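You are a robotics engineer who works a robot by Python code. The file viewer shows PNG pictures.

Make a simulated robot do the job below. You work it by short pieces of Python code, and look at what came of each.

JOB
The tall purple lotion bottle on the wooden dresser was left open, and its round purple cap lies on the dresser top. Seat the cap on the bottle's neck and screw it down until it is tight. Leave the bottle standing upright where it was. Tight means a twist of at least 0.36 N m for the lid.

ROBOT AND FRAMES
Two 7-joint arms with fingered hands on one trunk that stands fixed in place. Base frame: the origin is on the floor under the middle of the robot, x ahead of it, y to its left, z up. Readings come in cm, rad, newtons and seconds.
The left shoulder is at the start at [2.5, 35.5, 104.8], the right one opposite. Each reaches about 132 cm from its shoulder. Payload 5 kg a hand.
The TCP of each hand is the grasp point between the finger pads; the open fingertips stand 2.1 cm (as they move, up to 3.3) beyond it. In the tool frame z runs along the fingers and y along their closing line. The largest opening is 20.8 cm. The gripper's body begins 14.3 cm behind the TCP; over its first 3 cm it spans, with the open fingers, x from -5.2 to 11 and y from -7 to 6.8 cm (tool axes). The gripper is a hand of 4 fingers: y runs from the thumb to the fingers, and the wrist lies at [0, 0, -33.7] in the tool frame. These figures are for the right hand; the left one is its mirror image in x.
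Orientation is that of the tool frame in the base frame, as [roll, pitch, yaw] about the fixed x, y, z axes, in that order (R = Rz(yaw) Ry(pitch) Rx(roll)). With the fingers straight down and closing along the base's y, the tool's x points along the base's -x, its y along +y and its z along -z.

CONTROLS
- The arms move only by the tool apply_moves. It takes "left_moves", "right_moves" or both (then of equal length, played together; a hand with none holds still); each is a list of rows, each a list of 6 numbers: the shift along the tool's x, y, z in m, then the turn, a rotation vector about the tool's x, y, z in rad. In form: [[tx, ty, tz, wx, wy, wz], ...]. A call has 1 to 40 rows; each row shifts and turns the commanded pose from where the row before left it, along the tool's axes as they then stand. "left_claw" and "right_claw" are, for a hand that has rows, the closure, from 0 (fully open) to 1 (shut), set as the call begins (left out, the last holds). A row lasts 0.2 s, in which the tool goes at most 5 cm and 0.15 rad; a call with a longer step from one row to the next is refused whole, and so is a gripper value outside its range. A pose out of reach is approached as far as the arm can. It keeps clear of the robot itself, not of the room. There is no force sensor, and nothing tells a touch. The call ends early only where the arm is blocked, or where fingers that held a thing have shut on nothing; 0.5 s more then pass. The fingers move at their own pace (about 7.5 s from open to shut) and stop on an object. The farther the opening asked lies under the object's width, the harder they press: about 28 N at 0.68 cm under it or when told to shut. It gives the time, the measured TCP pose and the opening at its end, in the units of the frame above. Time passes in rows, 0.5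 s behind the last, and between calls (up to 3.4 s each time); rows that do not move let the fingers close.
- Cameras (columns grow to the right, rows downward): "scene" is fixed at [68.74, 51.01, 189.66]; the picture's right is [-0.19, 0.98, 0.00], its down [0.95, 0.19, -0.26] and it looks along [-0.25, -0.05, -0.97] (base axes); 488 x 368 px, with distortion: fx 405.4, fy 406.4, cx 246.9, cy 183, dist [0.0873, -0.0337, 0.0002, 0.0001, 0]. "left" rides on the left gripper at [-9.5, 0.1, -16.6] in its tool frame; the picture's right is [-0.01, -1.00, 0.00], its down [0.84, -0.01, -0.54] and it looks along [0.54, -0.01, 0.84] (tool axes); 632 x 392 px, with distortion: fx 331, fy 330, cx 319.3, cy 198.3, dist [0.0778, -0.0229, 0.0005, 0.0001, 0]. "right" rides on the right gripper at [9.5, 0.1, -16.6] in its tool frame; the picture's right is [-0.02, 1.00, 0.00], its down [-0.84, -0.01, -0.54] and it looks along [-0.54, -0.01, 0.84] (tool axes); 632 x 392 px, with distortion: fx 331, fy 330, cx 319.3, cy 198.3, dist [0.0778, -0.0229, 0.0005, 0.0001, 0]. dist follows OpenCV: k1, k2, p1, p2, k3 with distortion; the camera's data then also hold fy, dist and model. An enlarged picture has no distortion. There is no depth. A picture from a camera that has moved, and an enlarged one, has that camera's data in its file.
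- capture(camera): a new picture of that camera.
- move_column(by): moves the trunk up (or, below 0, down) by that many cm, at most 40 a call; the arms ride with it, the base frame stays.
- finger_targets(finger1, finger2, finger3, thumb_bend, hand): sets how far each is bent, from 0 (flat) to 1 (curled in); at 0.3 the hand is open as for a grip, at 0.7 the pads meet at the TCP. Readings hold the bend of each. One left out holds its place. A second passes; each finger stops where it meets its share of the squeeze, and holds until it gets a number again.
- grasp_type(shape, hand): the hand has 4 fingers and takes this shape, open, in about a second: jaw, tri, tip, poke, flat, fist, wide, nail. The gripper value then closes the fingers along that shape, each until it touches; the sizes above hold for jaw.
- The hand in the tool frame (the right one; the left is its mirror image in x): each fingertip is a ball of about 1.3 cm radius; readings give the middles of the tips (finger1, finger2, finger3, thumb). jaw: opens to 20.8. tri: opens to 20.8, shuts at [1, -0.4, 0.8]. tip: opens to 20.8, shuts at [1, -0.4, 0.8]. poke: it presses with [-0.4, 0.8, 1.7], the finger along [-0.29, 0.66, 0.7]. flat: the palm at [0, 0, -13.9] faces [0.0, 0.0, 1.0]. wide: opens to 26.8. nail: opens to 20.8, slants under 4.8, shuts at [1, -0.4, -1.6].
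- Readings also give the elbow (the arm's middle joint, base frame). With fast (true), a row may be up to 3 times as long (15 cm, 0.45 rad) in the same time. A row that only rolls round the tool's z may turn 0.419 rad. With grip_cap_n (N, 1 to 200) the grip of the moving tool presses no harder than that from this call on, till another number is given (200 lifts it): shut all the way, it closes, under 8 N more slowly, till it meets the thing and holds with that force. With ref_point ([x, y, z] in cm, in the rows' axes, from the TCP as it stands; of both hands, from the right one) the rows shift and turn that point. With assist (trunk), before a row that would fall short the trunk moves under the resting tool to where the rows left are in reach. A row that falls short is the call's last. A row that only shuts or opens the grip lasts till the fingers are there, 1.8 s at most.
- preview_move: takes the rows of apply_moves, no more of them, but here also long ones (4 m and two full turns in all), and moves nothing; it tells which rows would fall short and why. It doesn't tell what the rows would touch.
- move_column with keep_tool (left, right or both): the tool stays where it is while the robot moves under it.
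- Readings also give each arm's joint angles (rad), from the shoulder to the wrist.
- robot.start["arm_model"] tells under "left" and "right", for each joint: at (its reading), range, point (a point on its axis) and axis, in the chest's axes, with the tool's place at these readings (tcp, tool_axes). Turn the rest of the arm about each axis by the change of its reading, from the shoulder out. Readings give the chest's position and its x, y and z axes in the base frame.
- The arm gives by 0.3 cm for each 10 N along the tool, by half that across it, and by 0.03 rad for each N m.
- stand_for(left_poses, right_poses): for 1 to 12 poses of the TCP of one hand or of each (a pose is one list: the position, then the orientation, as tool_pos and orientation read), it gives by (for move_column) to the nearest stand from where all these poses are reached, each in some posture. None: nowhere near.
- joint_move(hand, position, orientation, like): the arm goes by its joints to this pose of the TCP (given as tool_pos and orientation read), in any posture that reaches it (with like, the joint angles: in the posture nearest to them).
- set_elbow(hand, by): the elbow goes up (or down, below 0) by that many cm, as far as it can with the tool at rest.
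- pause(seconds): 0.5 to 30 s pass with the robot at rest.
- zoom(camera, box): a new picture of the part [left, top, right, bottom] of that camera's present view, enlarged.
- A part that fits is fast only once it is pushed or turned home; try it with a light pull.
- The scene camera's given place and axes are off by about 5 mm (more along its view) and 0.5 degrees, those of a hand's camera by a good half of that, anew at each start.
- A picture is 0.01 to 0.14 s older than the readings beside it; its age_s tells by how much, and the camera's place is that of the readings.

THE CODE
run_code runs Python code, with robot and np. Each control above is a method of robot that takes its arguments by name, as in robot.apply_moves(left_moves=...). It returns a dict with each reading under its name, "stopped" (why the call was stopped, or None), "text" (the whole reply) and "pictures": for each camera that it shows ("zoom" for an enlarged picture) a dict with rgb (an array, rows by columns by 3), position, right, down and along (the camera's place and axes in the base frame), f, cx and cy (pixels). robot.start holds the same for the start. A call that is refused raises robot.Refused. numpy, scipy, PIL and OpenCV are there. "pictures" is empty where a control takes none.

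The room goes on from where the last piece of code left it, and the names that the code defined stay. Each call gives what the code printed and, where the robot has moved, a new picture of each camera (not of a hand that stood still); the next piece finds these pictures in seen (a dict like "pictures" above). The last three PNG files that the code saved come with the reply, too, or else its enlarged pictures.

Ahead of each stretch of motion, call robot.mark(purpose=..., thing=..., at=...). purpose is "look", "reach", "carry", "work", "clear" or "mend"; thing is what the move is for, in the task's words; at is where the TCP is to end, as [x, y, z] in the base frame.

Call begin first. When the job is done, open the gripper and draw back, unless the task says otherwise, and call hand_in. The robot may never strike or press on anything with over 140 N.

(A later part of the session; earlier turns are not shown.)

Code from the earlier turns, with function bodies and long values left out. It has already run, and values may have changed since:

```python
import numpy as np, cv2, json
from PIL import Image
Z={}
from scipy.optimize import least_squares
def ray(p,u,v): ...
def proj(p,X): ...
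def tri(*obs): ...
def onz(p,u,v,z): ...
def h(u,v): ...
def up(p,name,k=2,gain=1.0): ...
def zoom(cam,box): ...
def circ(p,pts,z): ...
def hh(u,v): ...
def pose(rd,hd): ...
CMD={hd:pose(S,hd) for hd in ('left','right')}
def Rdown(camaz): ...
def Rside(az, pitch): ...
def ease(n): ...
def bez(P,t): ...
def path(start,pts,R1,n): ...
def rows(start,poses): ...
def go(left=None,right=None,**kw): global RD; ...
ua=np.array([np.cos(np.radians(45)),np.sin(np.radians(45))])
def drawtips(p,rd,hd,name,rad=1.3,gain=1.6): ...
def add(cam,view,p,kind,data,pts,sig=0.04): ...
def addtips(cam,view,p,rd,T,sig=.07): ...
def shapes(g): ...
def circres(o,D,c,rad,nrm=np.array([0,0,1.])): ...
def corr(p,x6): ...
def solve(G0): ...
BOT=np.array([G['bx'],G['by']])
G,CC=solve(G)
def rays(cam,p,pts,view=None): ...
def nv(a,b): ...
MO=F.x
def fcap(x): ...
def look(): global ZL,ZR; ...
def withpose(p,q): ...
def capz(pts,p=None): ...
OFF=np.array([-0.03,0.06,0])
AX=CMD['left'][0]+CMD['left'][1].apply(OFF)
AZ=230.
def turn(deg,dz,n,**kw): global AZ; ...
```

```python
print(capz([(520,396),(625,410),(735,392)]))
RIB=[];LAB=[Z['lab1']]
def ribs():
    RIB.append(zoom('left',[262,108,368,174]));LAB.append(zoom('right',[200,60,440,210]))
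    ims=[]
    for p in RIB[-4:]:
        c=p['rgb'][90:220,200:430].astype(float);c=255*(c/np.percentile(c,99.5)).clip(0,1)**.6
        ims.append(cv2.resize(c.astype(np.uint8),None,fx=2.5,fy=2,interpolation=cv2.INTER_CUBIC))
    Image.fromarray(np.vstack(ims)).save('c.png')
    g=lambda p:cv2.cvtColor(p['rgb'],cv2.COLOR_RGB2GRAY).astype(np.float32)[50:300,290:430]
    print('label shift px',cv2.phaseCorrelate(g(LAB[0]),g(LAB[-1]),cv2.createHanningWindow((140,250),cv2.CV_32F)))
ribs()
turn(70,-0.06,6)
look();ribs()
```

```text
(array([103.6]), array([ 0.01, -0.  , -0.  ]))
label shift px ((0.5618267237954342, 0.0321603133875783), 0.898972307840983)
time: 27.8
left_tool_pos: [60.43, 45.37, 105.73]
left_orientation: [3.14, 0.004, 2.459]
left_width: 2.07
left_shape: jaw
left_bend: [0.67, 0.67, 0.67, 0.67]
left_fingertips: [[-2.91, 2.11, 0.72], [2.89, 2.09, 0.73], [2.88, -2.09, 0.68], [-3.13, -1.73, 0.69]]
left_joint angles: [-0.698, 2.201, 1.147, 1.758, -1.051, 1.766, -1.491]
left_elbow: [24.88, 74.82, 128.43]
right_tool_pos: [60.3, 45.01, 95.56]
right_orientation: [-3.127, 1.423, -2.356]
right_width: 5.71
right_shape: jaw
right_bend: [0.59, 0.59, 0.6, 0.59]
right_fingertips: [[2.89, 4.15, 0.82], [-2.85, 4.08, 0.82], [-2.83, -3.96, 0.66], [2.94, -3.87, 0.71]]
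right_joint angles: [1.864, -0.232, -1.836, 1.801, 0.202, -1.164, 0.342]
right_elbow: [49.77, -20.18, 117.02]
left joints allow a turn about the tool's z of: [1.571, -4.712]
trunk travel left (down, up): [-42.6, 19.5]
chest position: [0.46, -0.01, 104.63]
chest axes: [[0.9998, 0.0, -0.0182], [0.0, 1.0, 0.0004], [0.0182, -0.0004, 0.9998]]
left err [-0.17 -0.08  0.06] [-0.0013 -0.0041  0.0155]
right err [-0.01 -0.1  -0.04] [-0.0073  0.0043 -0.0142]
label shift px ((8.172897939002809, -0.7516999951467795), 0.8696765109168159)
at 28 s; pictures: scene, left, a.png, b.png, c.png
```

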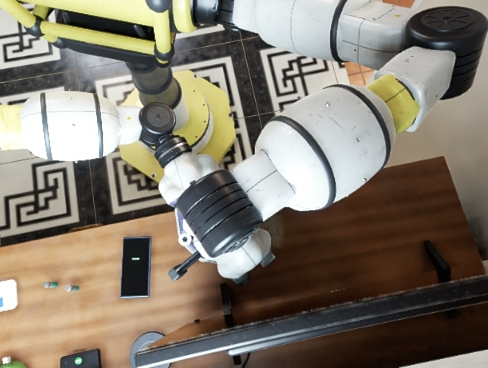

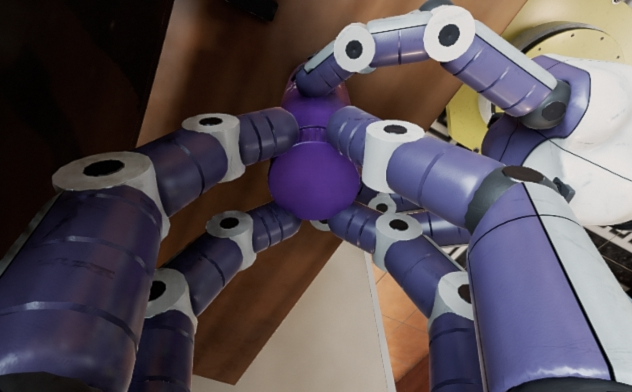

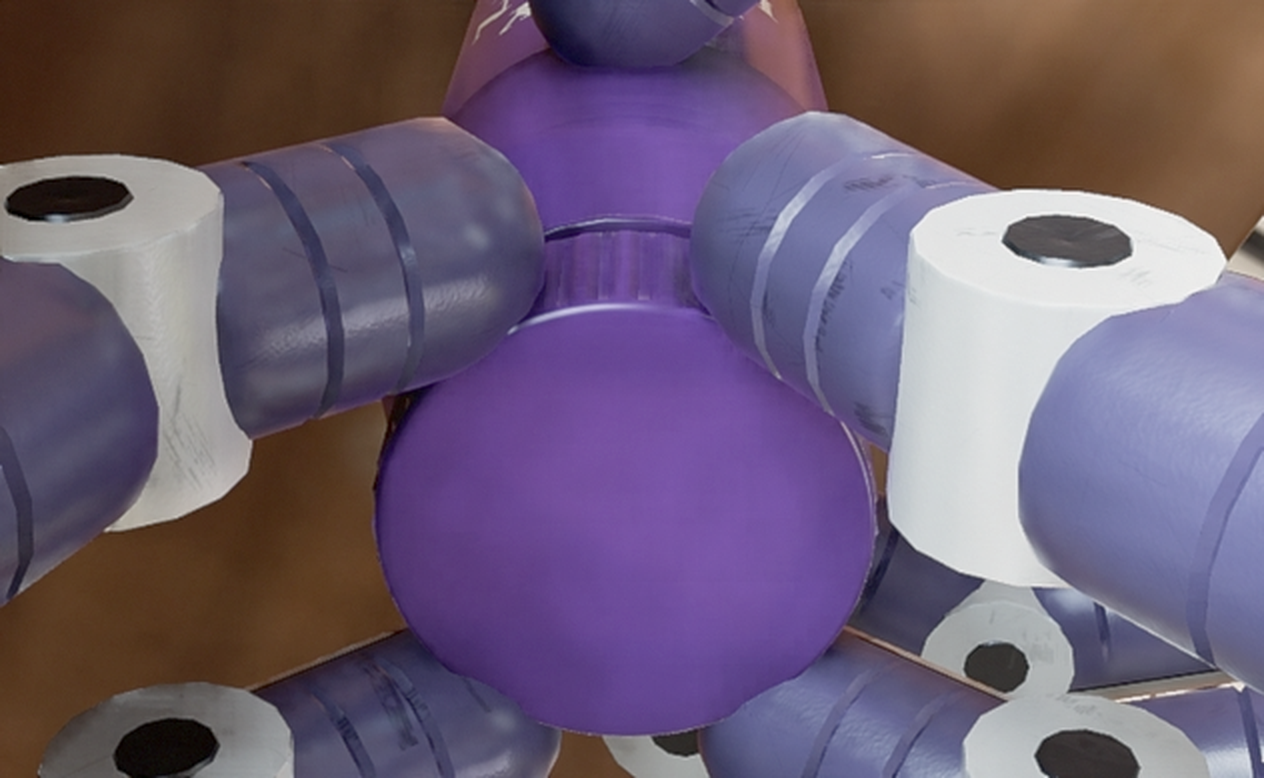

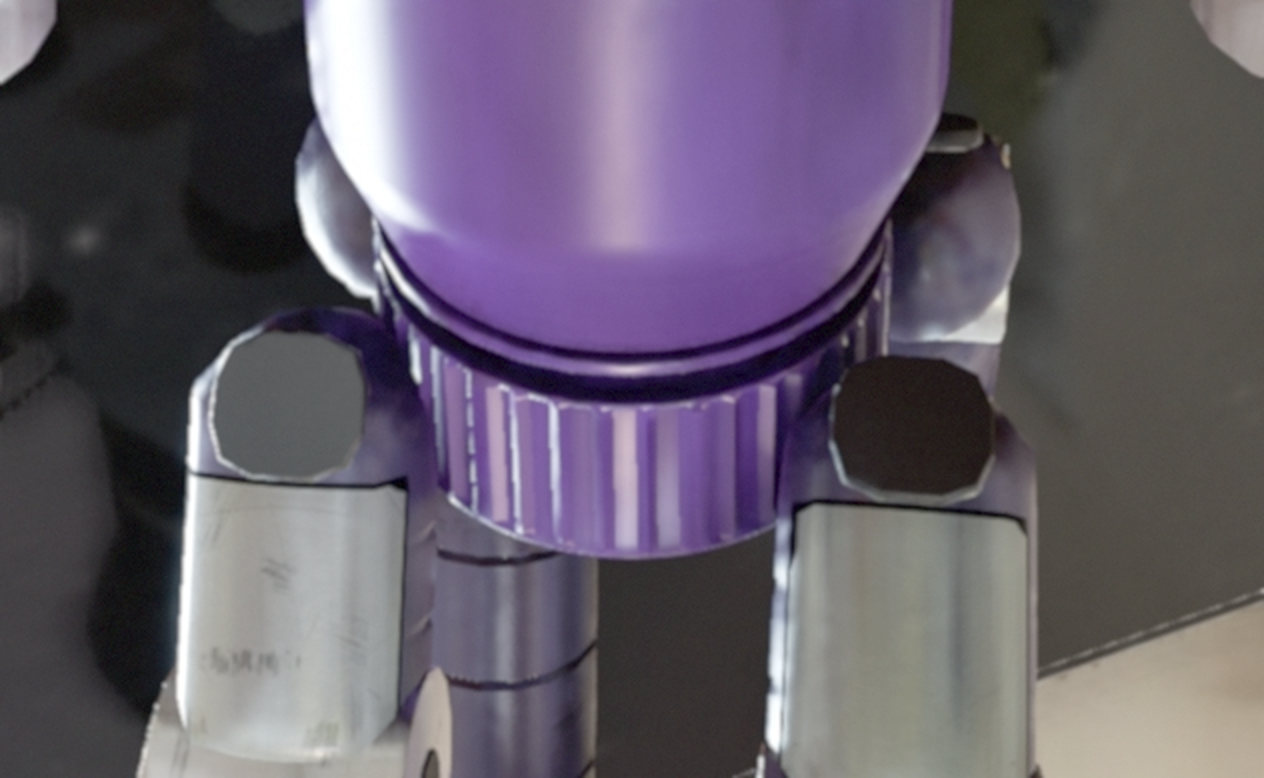

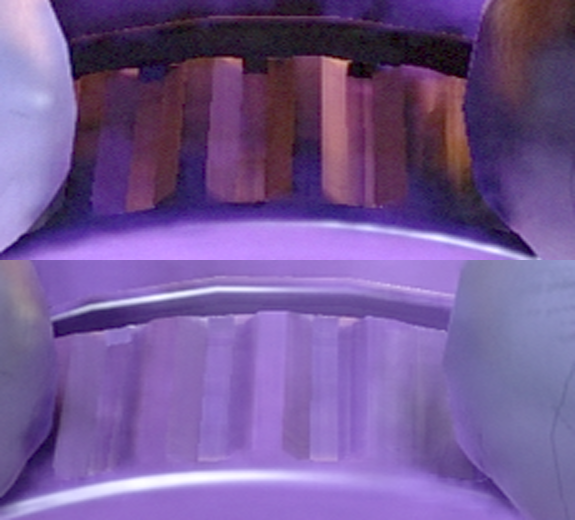

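```python
turn(10,0,3)
look();ribs()
```

```text
time: 28.9
left_tool_pos: [60.68, 45.36, 105.78]
left_orientation: [3.14, 0.004, 2.294]
left_width: 2.01
left_shape: jaw
left_bend: [0.67, 0.68, 0.67, 0.67]
left_fingertips: [[-2.91, 2.11, 0.72], [2.89, 1.99, 0.7], [2.88, -2.09, 0.68], [-2.97, -1.78, 0.68]]
left_joint angles: [-0.707, 2.197, 1.159, 1.756, -1.054, 1.772, -1.656]
left_elbow: [25.19, 74.85, 128.05]
right_tool_pos: [60.34, 45.06, 95.67]
right_orientation: [-3.133, 1.424, -2.369]
right_width: 5.74
right_shape: jaw
right_bend: [0.59, 0.59, 0.6, 0.59]
right_fingertips: [[2.9, 4.14, 0.79], [-2.85, 4.08, 0.82], [-2.91, -3.91, 0.71], [2.94, -3.87, 0.71]]
right_joint angles: [1.864, -0.236, -1.836, 1.799, 0.206, -1.171, 0.342]
right_elbow: [49.69, -20.06, 117.08]
left joints allow a turn about the tool's z of: [1.396, -4.887]
trunk travel left (down, up): [-42.6, 19.5]
chest position: [0.47, 0.03, 104.63]
chest axes: [[0.9998, 0.0, -0.0182], [0.0, 1.0, 0.0], [0.0182, 0.0, 0.9998]]
left err [ 0.09 -0.1   0.11] [-0.002  -0.0038  0.0251]
right err [ 0.03 -0.05  0.07] [-0.0059  0.0042 -0.0213]
label shift px ((10.863934692089806, -0.44741656531464), 0.887392176522149)
at 29 s; pictures: scene, left, a.png, b.png, c.png
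```

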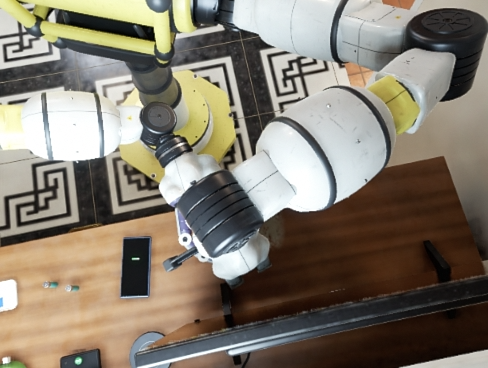

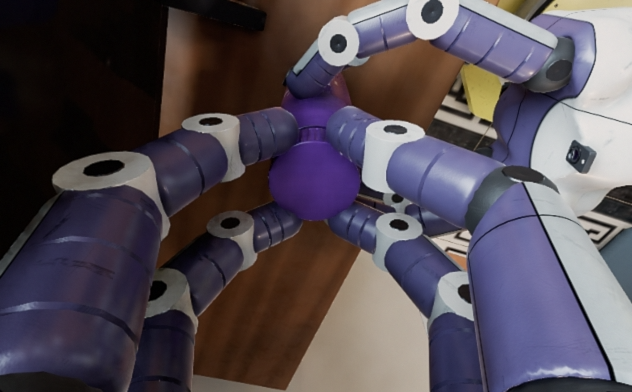

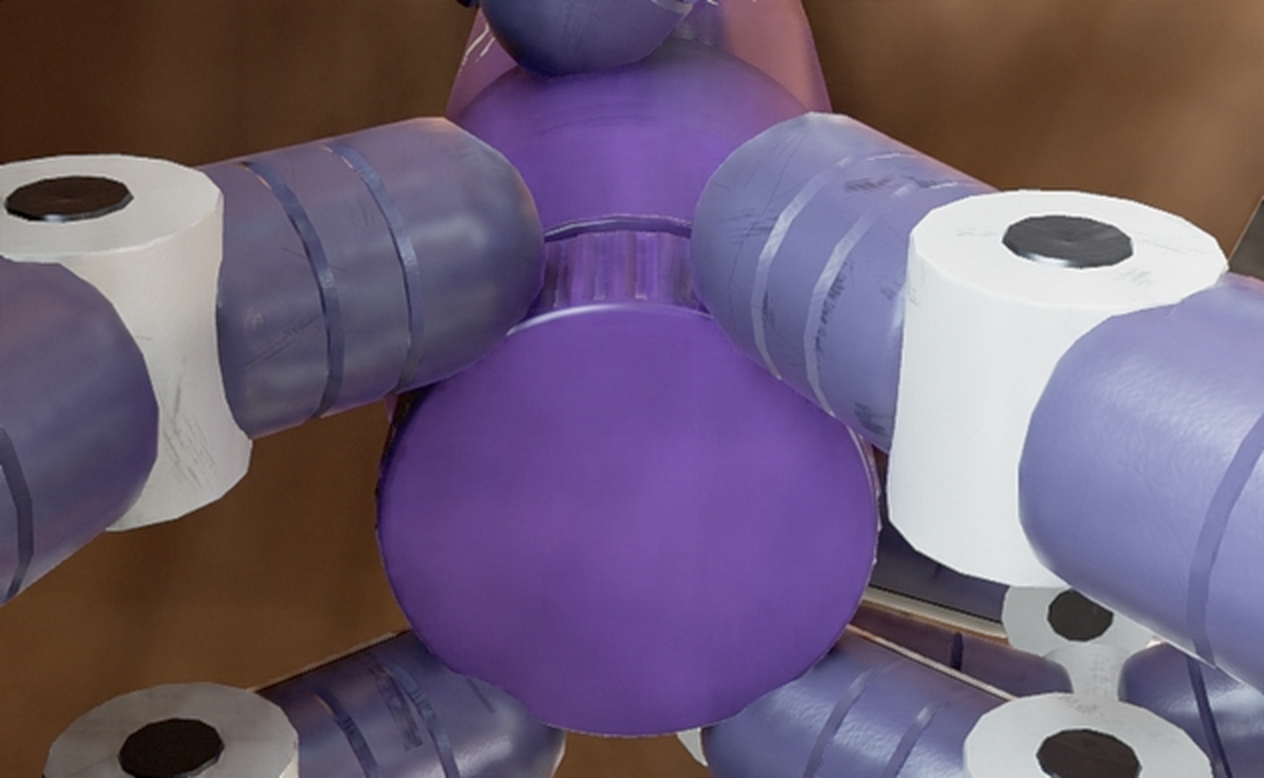

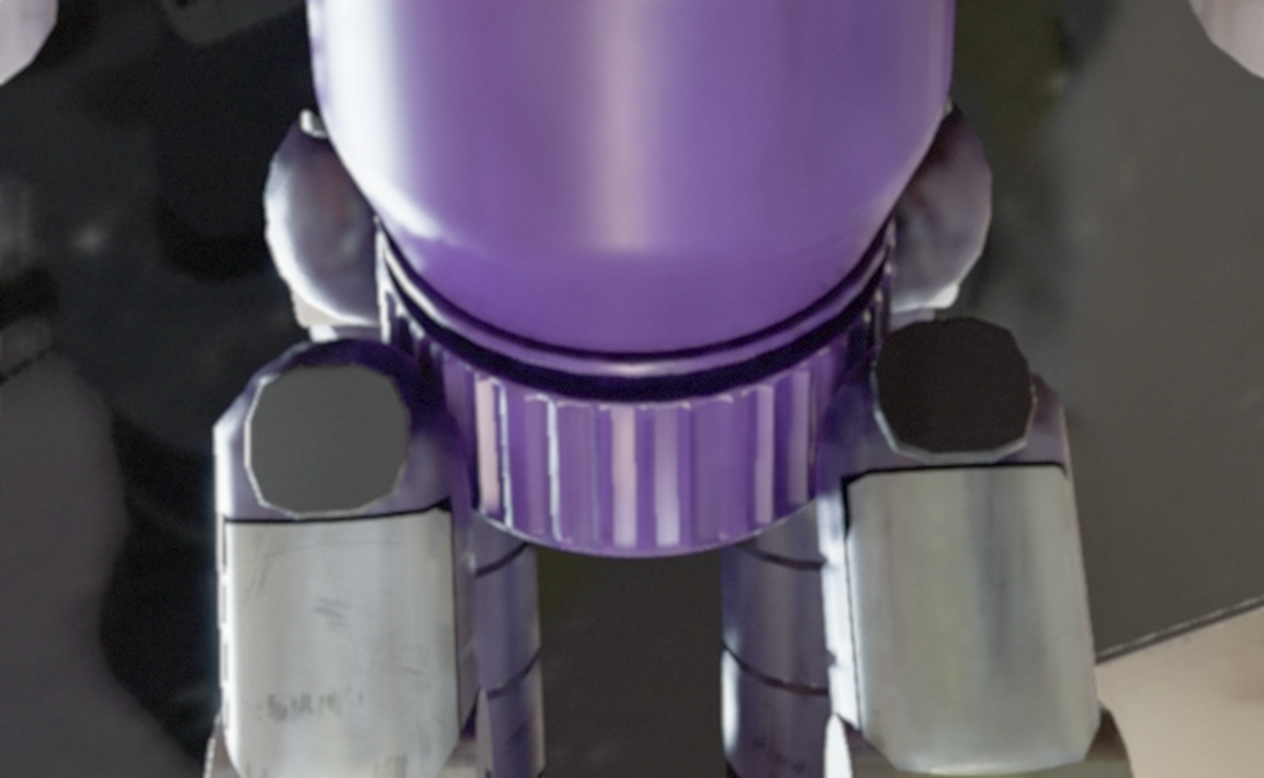

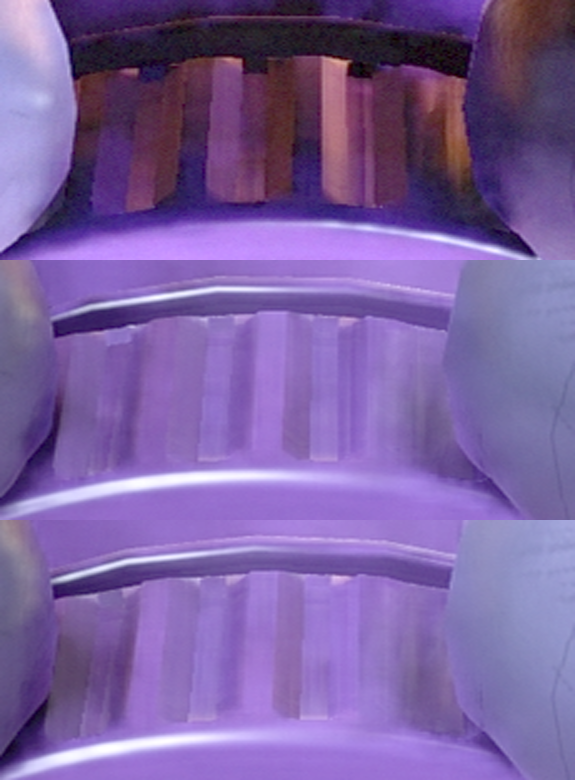

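```python
robot.mark(purpose='clear',thing='round purple cap',at=[55,48,120])
go([CMD['left']],left_claw=0.68)
assert RD['left_width']>4.5
p0=CMD['left'][0]
L3=path(CMD['left'],[p0+[0,0,9],[55,48,120]],CMD['left'][1],11)
pv=robot.preview_move(left_moves=rows(CMD['left'],L3))['text'];print(pv)
assert pv.startswith('every row')
go(L3,[CMD['right']]*11,right_claw=0.47)
```

```text
time: 30.2
left_tool_pos: [60.56, 45.49, 105.61]
left_orientation: [3.137, 0.002, 2.269]
left_width: 6.84
left_shape: jaw
left_bend: [0.57, 0.57, 0.57, 0.57]
left_fingertips: [[-2.97, 4.69, 0.86], [2.92, 4.71, 0.87], [2.96, -4.64, 0.87], [-3.06, -4.66, 0.82]]
left_joint angles: [-0.71, 2.197, 1.161, 1.759, -1.058, 1.772, -1.677]
left_elbow: [25.36, 74.84, 128.07]
right_tool_pos: [60.42, 44.99, 95.51]
right_orientation: [-3.14, 1.423, -2.356]
right_width: 5.74
right_shape: jaw
right_bend: [0.59, 0.59, 0.6, 0.59]
right_fingertips: [[2.9, 4.07, 0.83], [-2.85, 4.08, 0.82], [-2.91, -3.91, 0.71], [2.94, -3.87, 0.71]]
right_joint angles: [1.862, -0.223, -1.838, 1.805, 0.194, -1.143, 0.344]
right_elbow: [49.79, -20.65, 116.94]
left joints allow a turn about the tool's z of: [1.396, -4.887]
trunk travel left (down, up): [-42.6, 19.5]
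chest position: [0.49, 0.03, 104.63]
chest axes: [[0.9998, 0.0, -0.0184], [0.0, 1.0, 0.0], [0.0184, 0.0, 0.9998]]
left err [-0.03  0.03 -0.06] [ 0.0014 -0.0048  0.0001]
right err [ 0.11 -0.12 -0.09] [-0.0059  0.0056 -0.0014]
every row is in reach
left fingertips at the last pose, as now bent (base frame): [[60.5, 48.8, 119.1], [56.7, 53.2, 119.1], [49.6, 47.2, 119.0], [53.4, 42.7, 119.1]]
time: 32.8
left_tool_pos: [55.03, 47.91, 119.96]
left_orientation: [3.138, 0.0, 2.267]
left_width: 6.84
left_shape: jaw
left_bend: [0.57, 0.57, 0.57, 0.57]
left_fingertips: [[-2.97, 4.69, 0.86], [2.87, 4.59, 0.79], [2.96, -4.64, 0.87], [-3.06, -4.66, 0.82]]
left_joint angles: [-0.367, 2.288, 0.93, 1.628, -0.855, 1.874, -1.806]
left_elbow: [17.75, 71.98, 136.98]
right_tool_pos: [60.41, 44.99, 95.55]
right_orientation: [-3.134, 1.426, -2.346]
right_width: 10.9
right_shape: jaw
right_bend: [0.49, 0.49, 0.49, 0.49]
right_fingertips: [[2.9, 6.73, 0.85], [-2.92, 6.82, 0.81], [-2.89, -6.81, 0.83], [3.02, -6.82, 0.79]]
right_joint angles: [1.859, -0.223, -1.841, 1.805, 0.187, -1.143, 0.346]
right_elbow: [49.78, -20.72, 116.76]
left joints allow a turn about the tool's z of: [1.222, -5.061]
right joints allow a turn about the tool's z of: [2.618, -0.175]
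trunk travel left (down, up): [-42.6, 19.5]
chest position: [0.46, 0.03, 104.82]
chest axes: [[0.9998, 0.0, -0.0178], [0.0, 1.0, 0.0], [0.0178, 0.0, 0.9998]]
left err [ 0.03 -0.09 -0.04] [ 0.0023 -0.0028 -0.0019]
right err [ 0.1  -0.12 -0.05] [-0.0044  0.0029  0.0027]
at 33 s; pictures: scene, right, left
```

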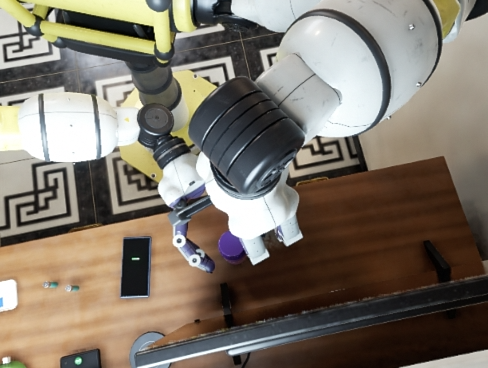

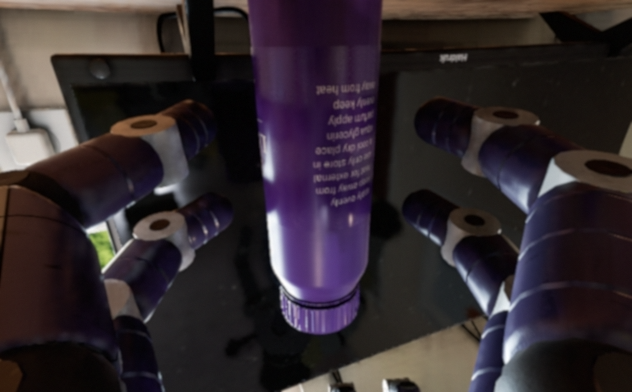

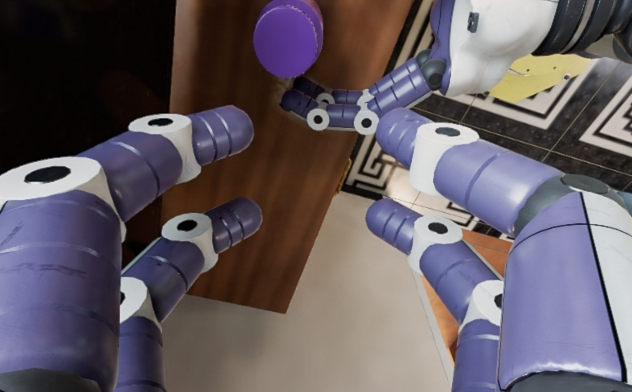

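```python
tgt=[*(BOT-18*ua),100]
robot.mark(purpose='clear',thing='purple lotion bottle',at=[float(x) for x in tgt])
R3=path(CMD['right'],[[*(BOT-9*ua),96.8],tgt],Rside(45,22),11)
pv=robot.preview_move(right_moves=rows(CMD['right'],R3))['text'];print(pv)
assert pv.startswith('every row')
go(right=R3)
pf=zoom('right',[180,0,460,240]);Image.fromarray(pf['rgb'][::-1,::-1]).resize((1264,778),Image.LANCZOS).save('a.png')
up(zoom('scene',[195,215,275,277]),'b.png')
```

```text
every row is in reach
right fingertips at the last pose, as now bent (base frame): [[43.0, 37.3, 96.9], [44.4, 38.9, 102.3], [54.1, 29.3, 102.4], [52.5, 27.7, 96.9]]
time: 35.4
left_tool_pos: [55.13, 47.92, 119.75]
left_orientation: [3.139, 0.001, 2.269]
left_width: 6.84
left_shape: jaw
left_bend: [0.57, 0.57, 0.57, 0.57]
left_fingertips: [[-2.97, 4.69, 0.86], [2.87, 4.59, 0.79], [2.96, -4.64, 0.87], [-3.06, -4.66, 0.82]]
left_joint angles: [-0.367, 2.288, 0.93, 1.628, -0.855, 1.874, -1.805]
left_elbow: [17.75, 71.98, 136.98]
right_tool_pos: [48.13, 32.68, 99.96]
right_orientation: [3.133, 1.185, -2.365]
right_width: 10.92
right_shape: jaw
right_bend: [0.49, 0.49, 0.49, 0.49]
right_fingertips: [[2.93, 6.73, 0.91], [-2.92, 6.82, 0.81], [-2.89, -6.81, 0.83], [3.02, -6.82, 0.79]]
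right_joint angles: [2.049, -0.063, -1.649, 2.173, 0.649, -1.269, 0.253]
right_elbow: [47.92, -28.64, 126.84]
right joints allow a turn about the tool's z of: [3.142, -1.92]
trunk travel left (down, up): [-42.6, 19.5]
chest position: [0.48, 0.01, 104.77]
chest axes: [[0.9998, 0.0, -0.0181], [0.0, 1.0, 0.0002], [0.0181, -0.0002, 0.9998]]
left err [ 0.13 -0.08 -0.25] [ 0.0009 -0.0026  0.0001]
right err [ 0.12 -0.12 -0.04] [ 0.001   0.0036 -0.0008]
at 35 s; pictures: scene, right, a.png, b.png
```

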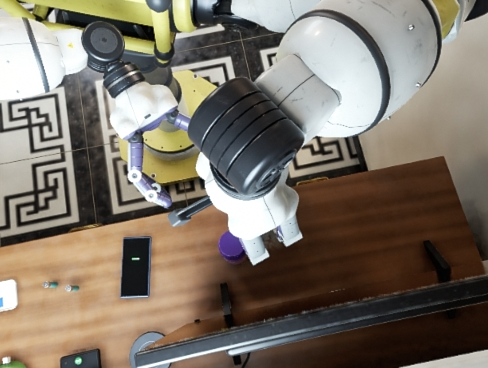

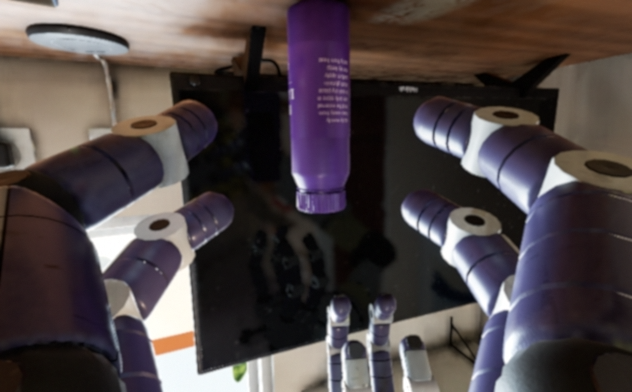

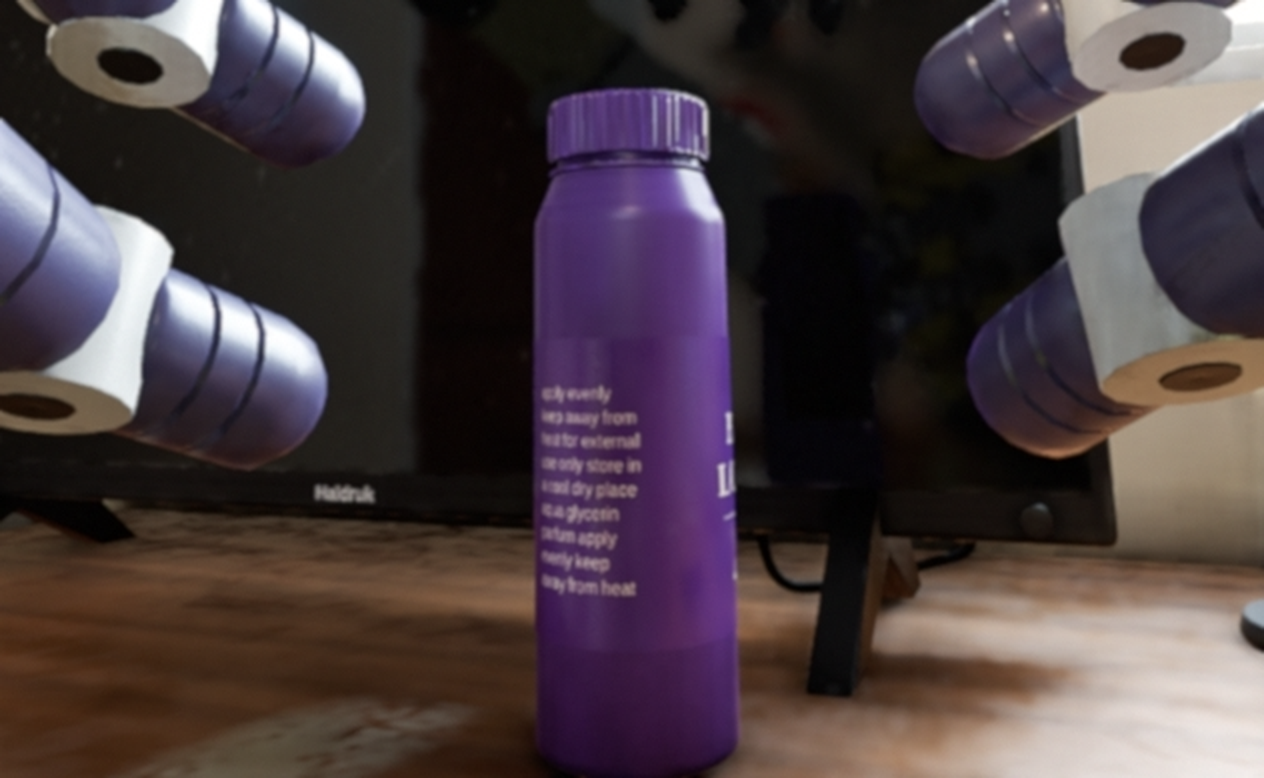

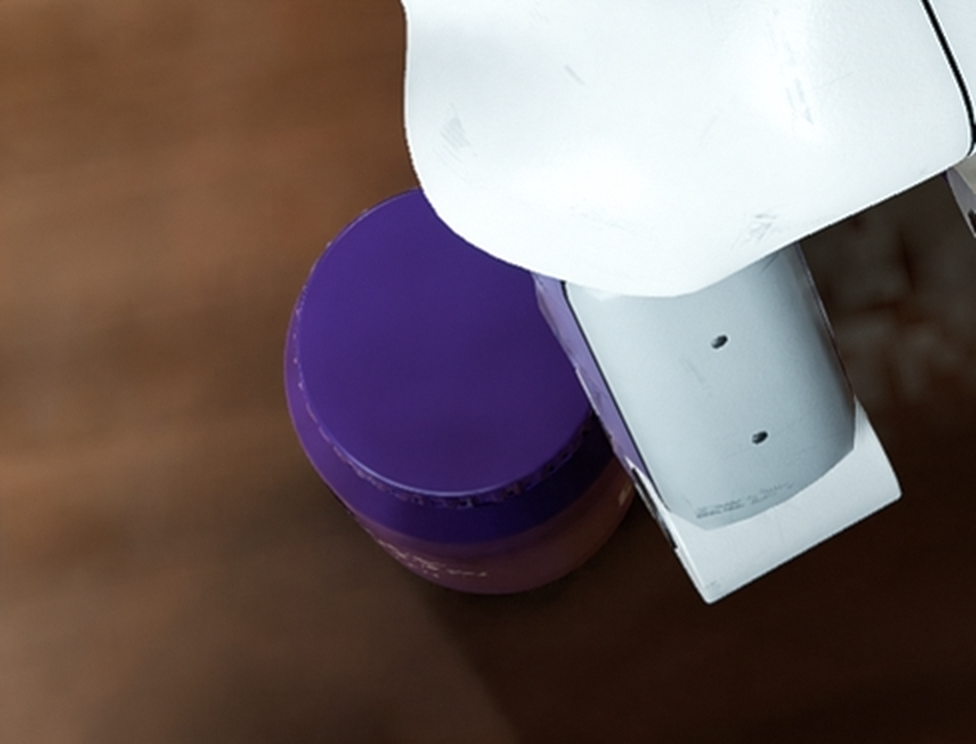

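Request:
hand_in()

```text
Handed in.
```

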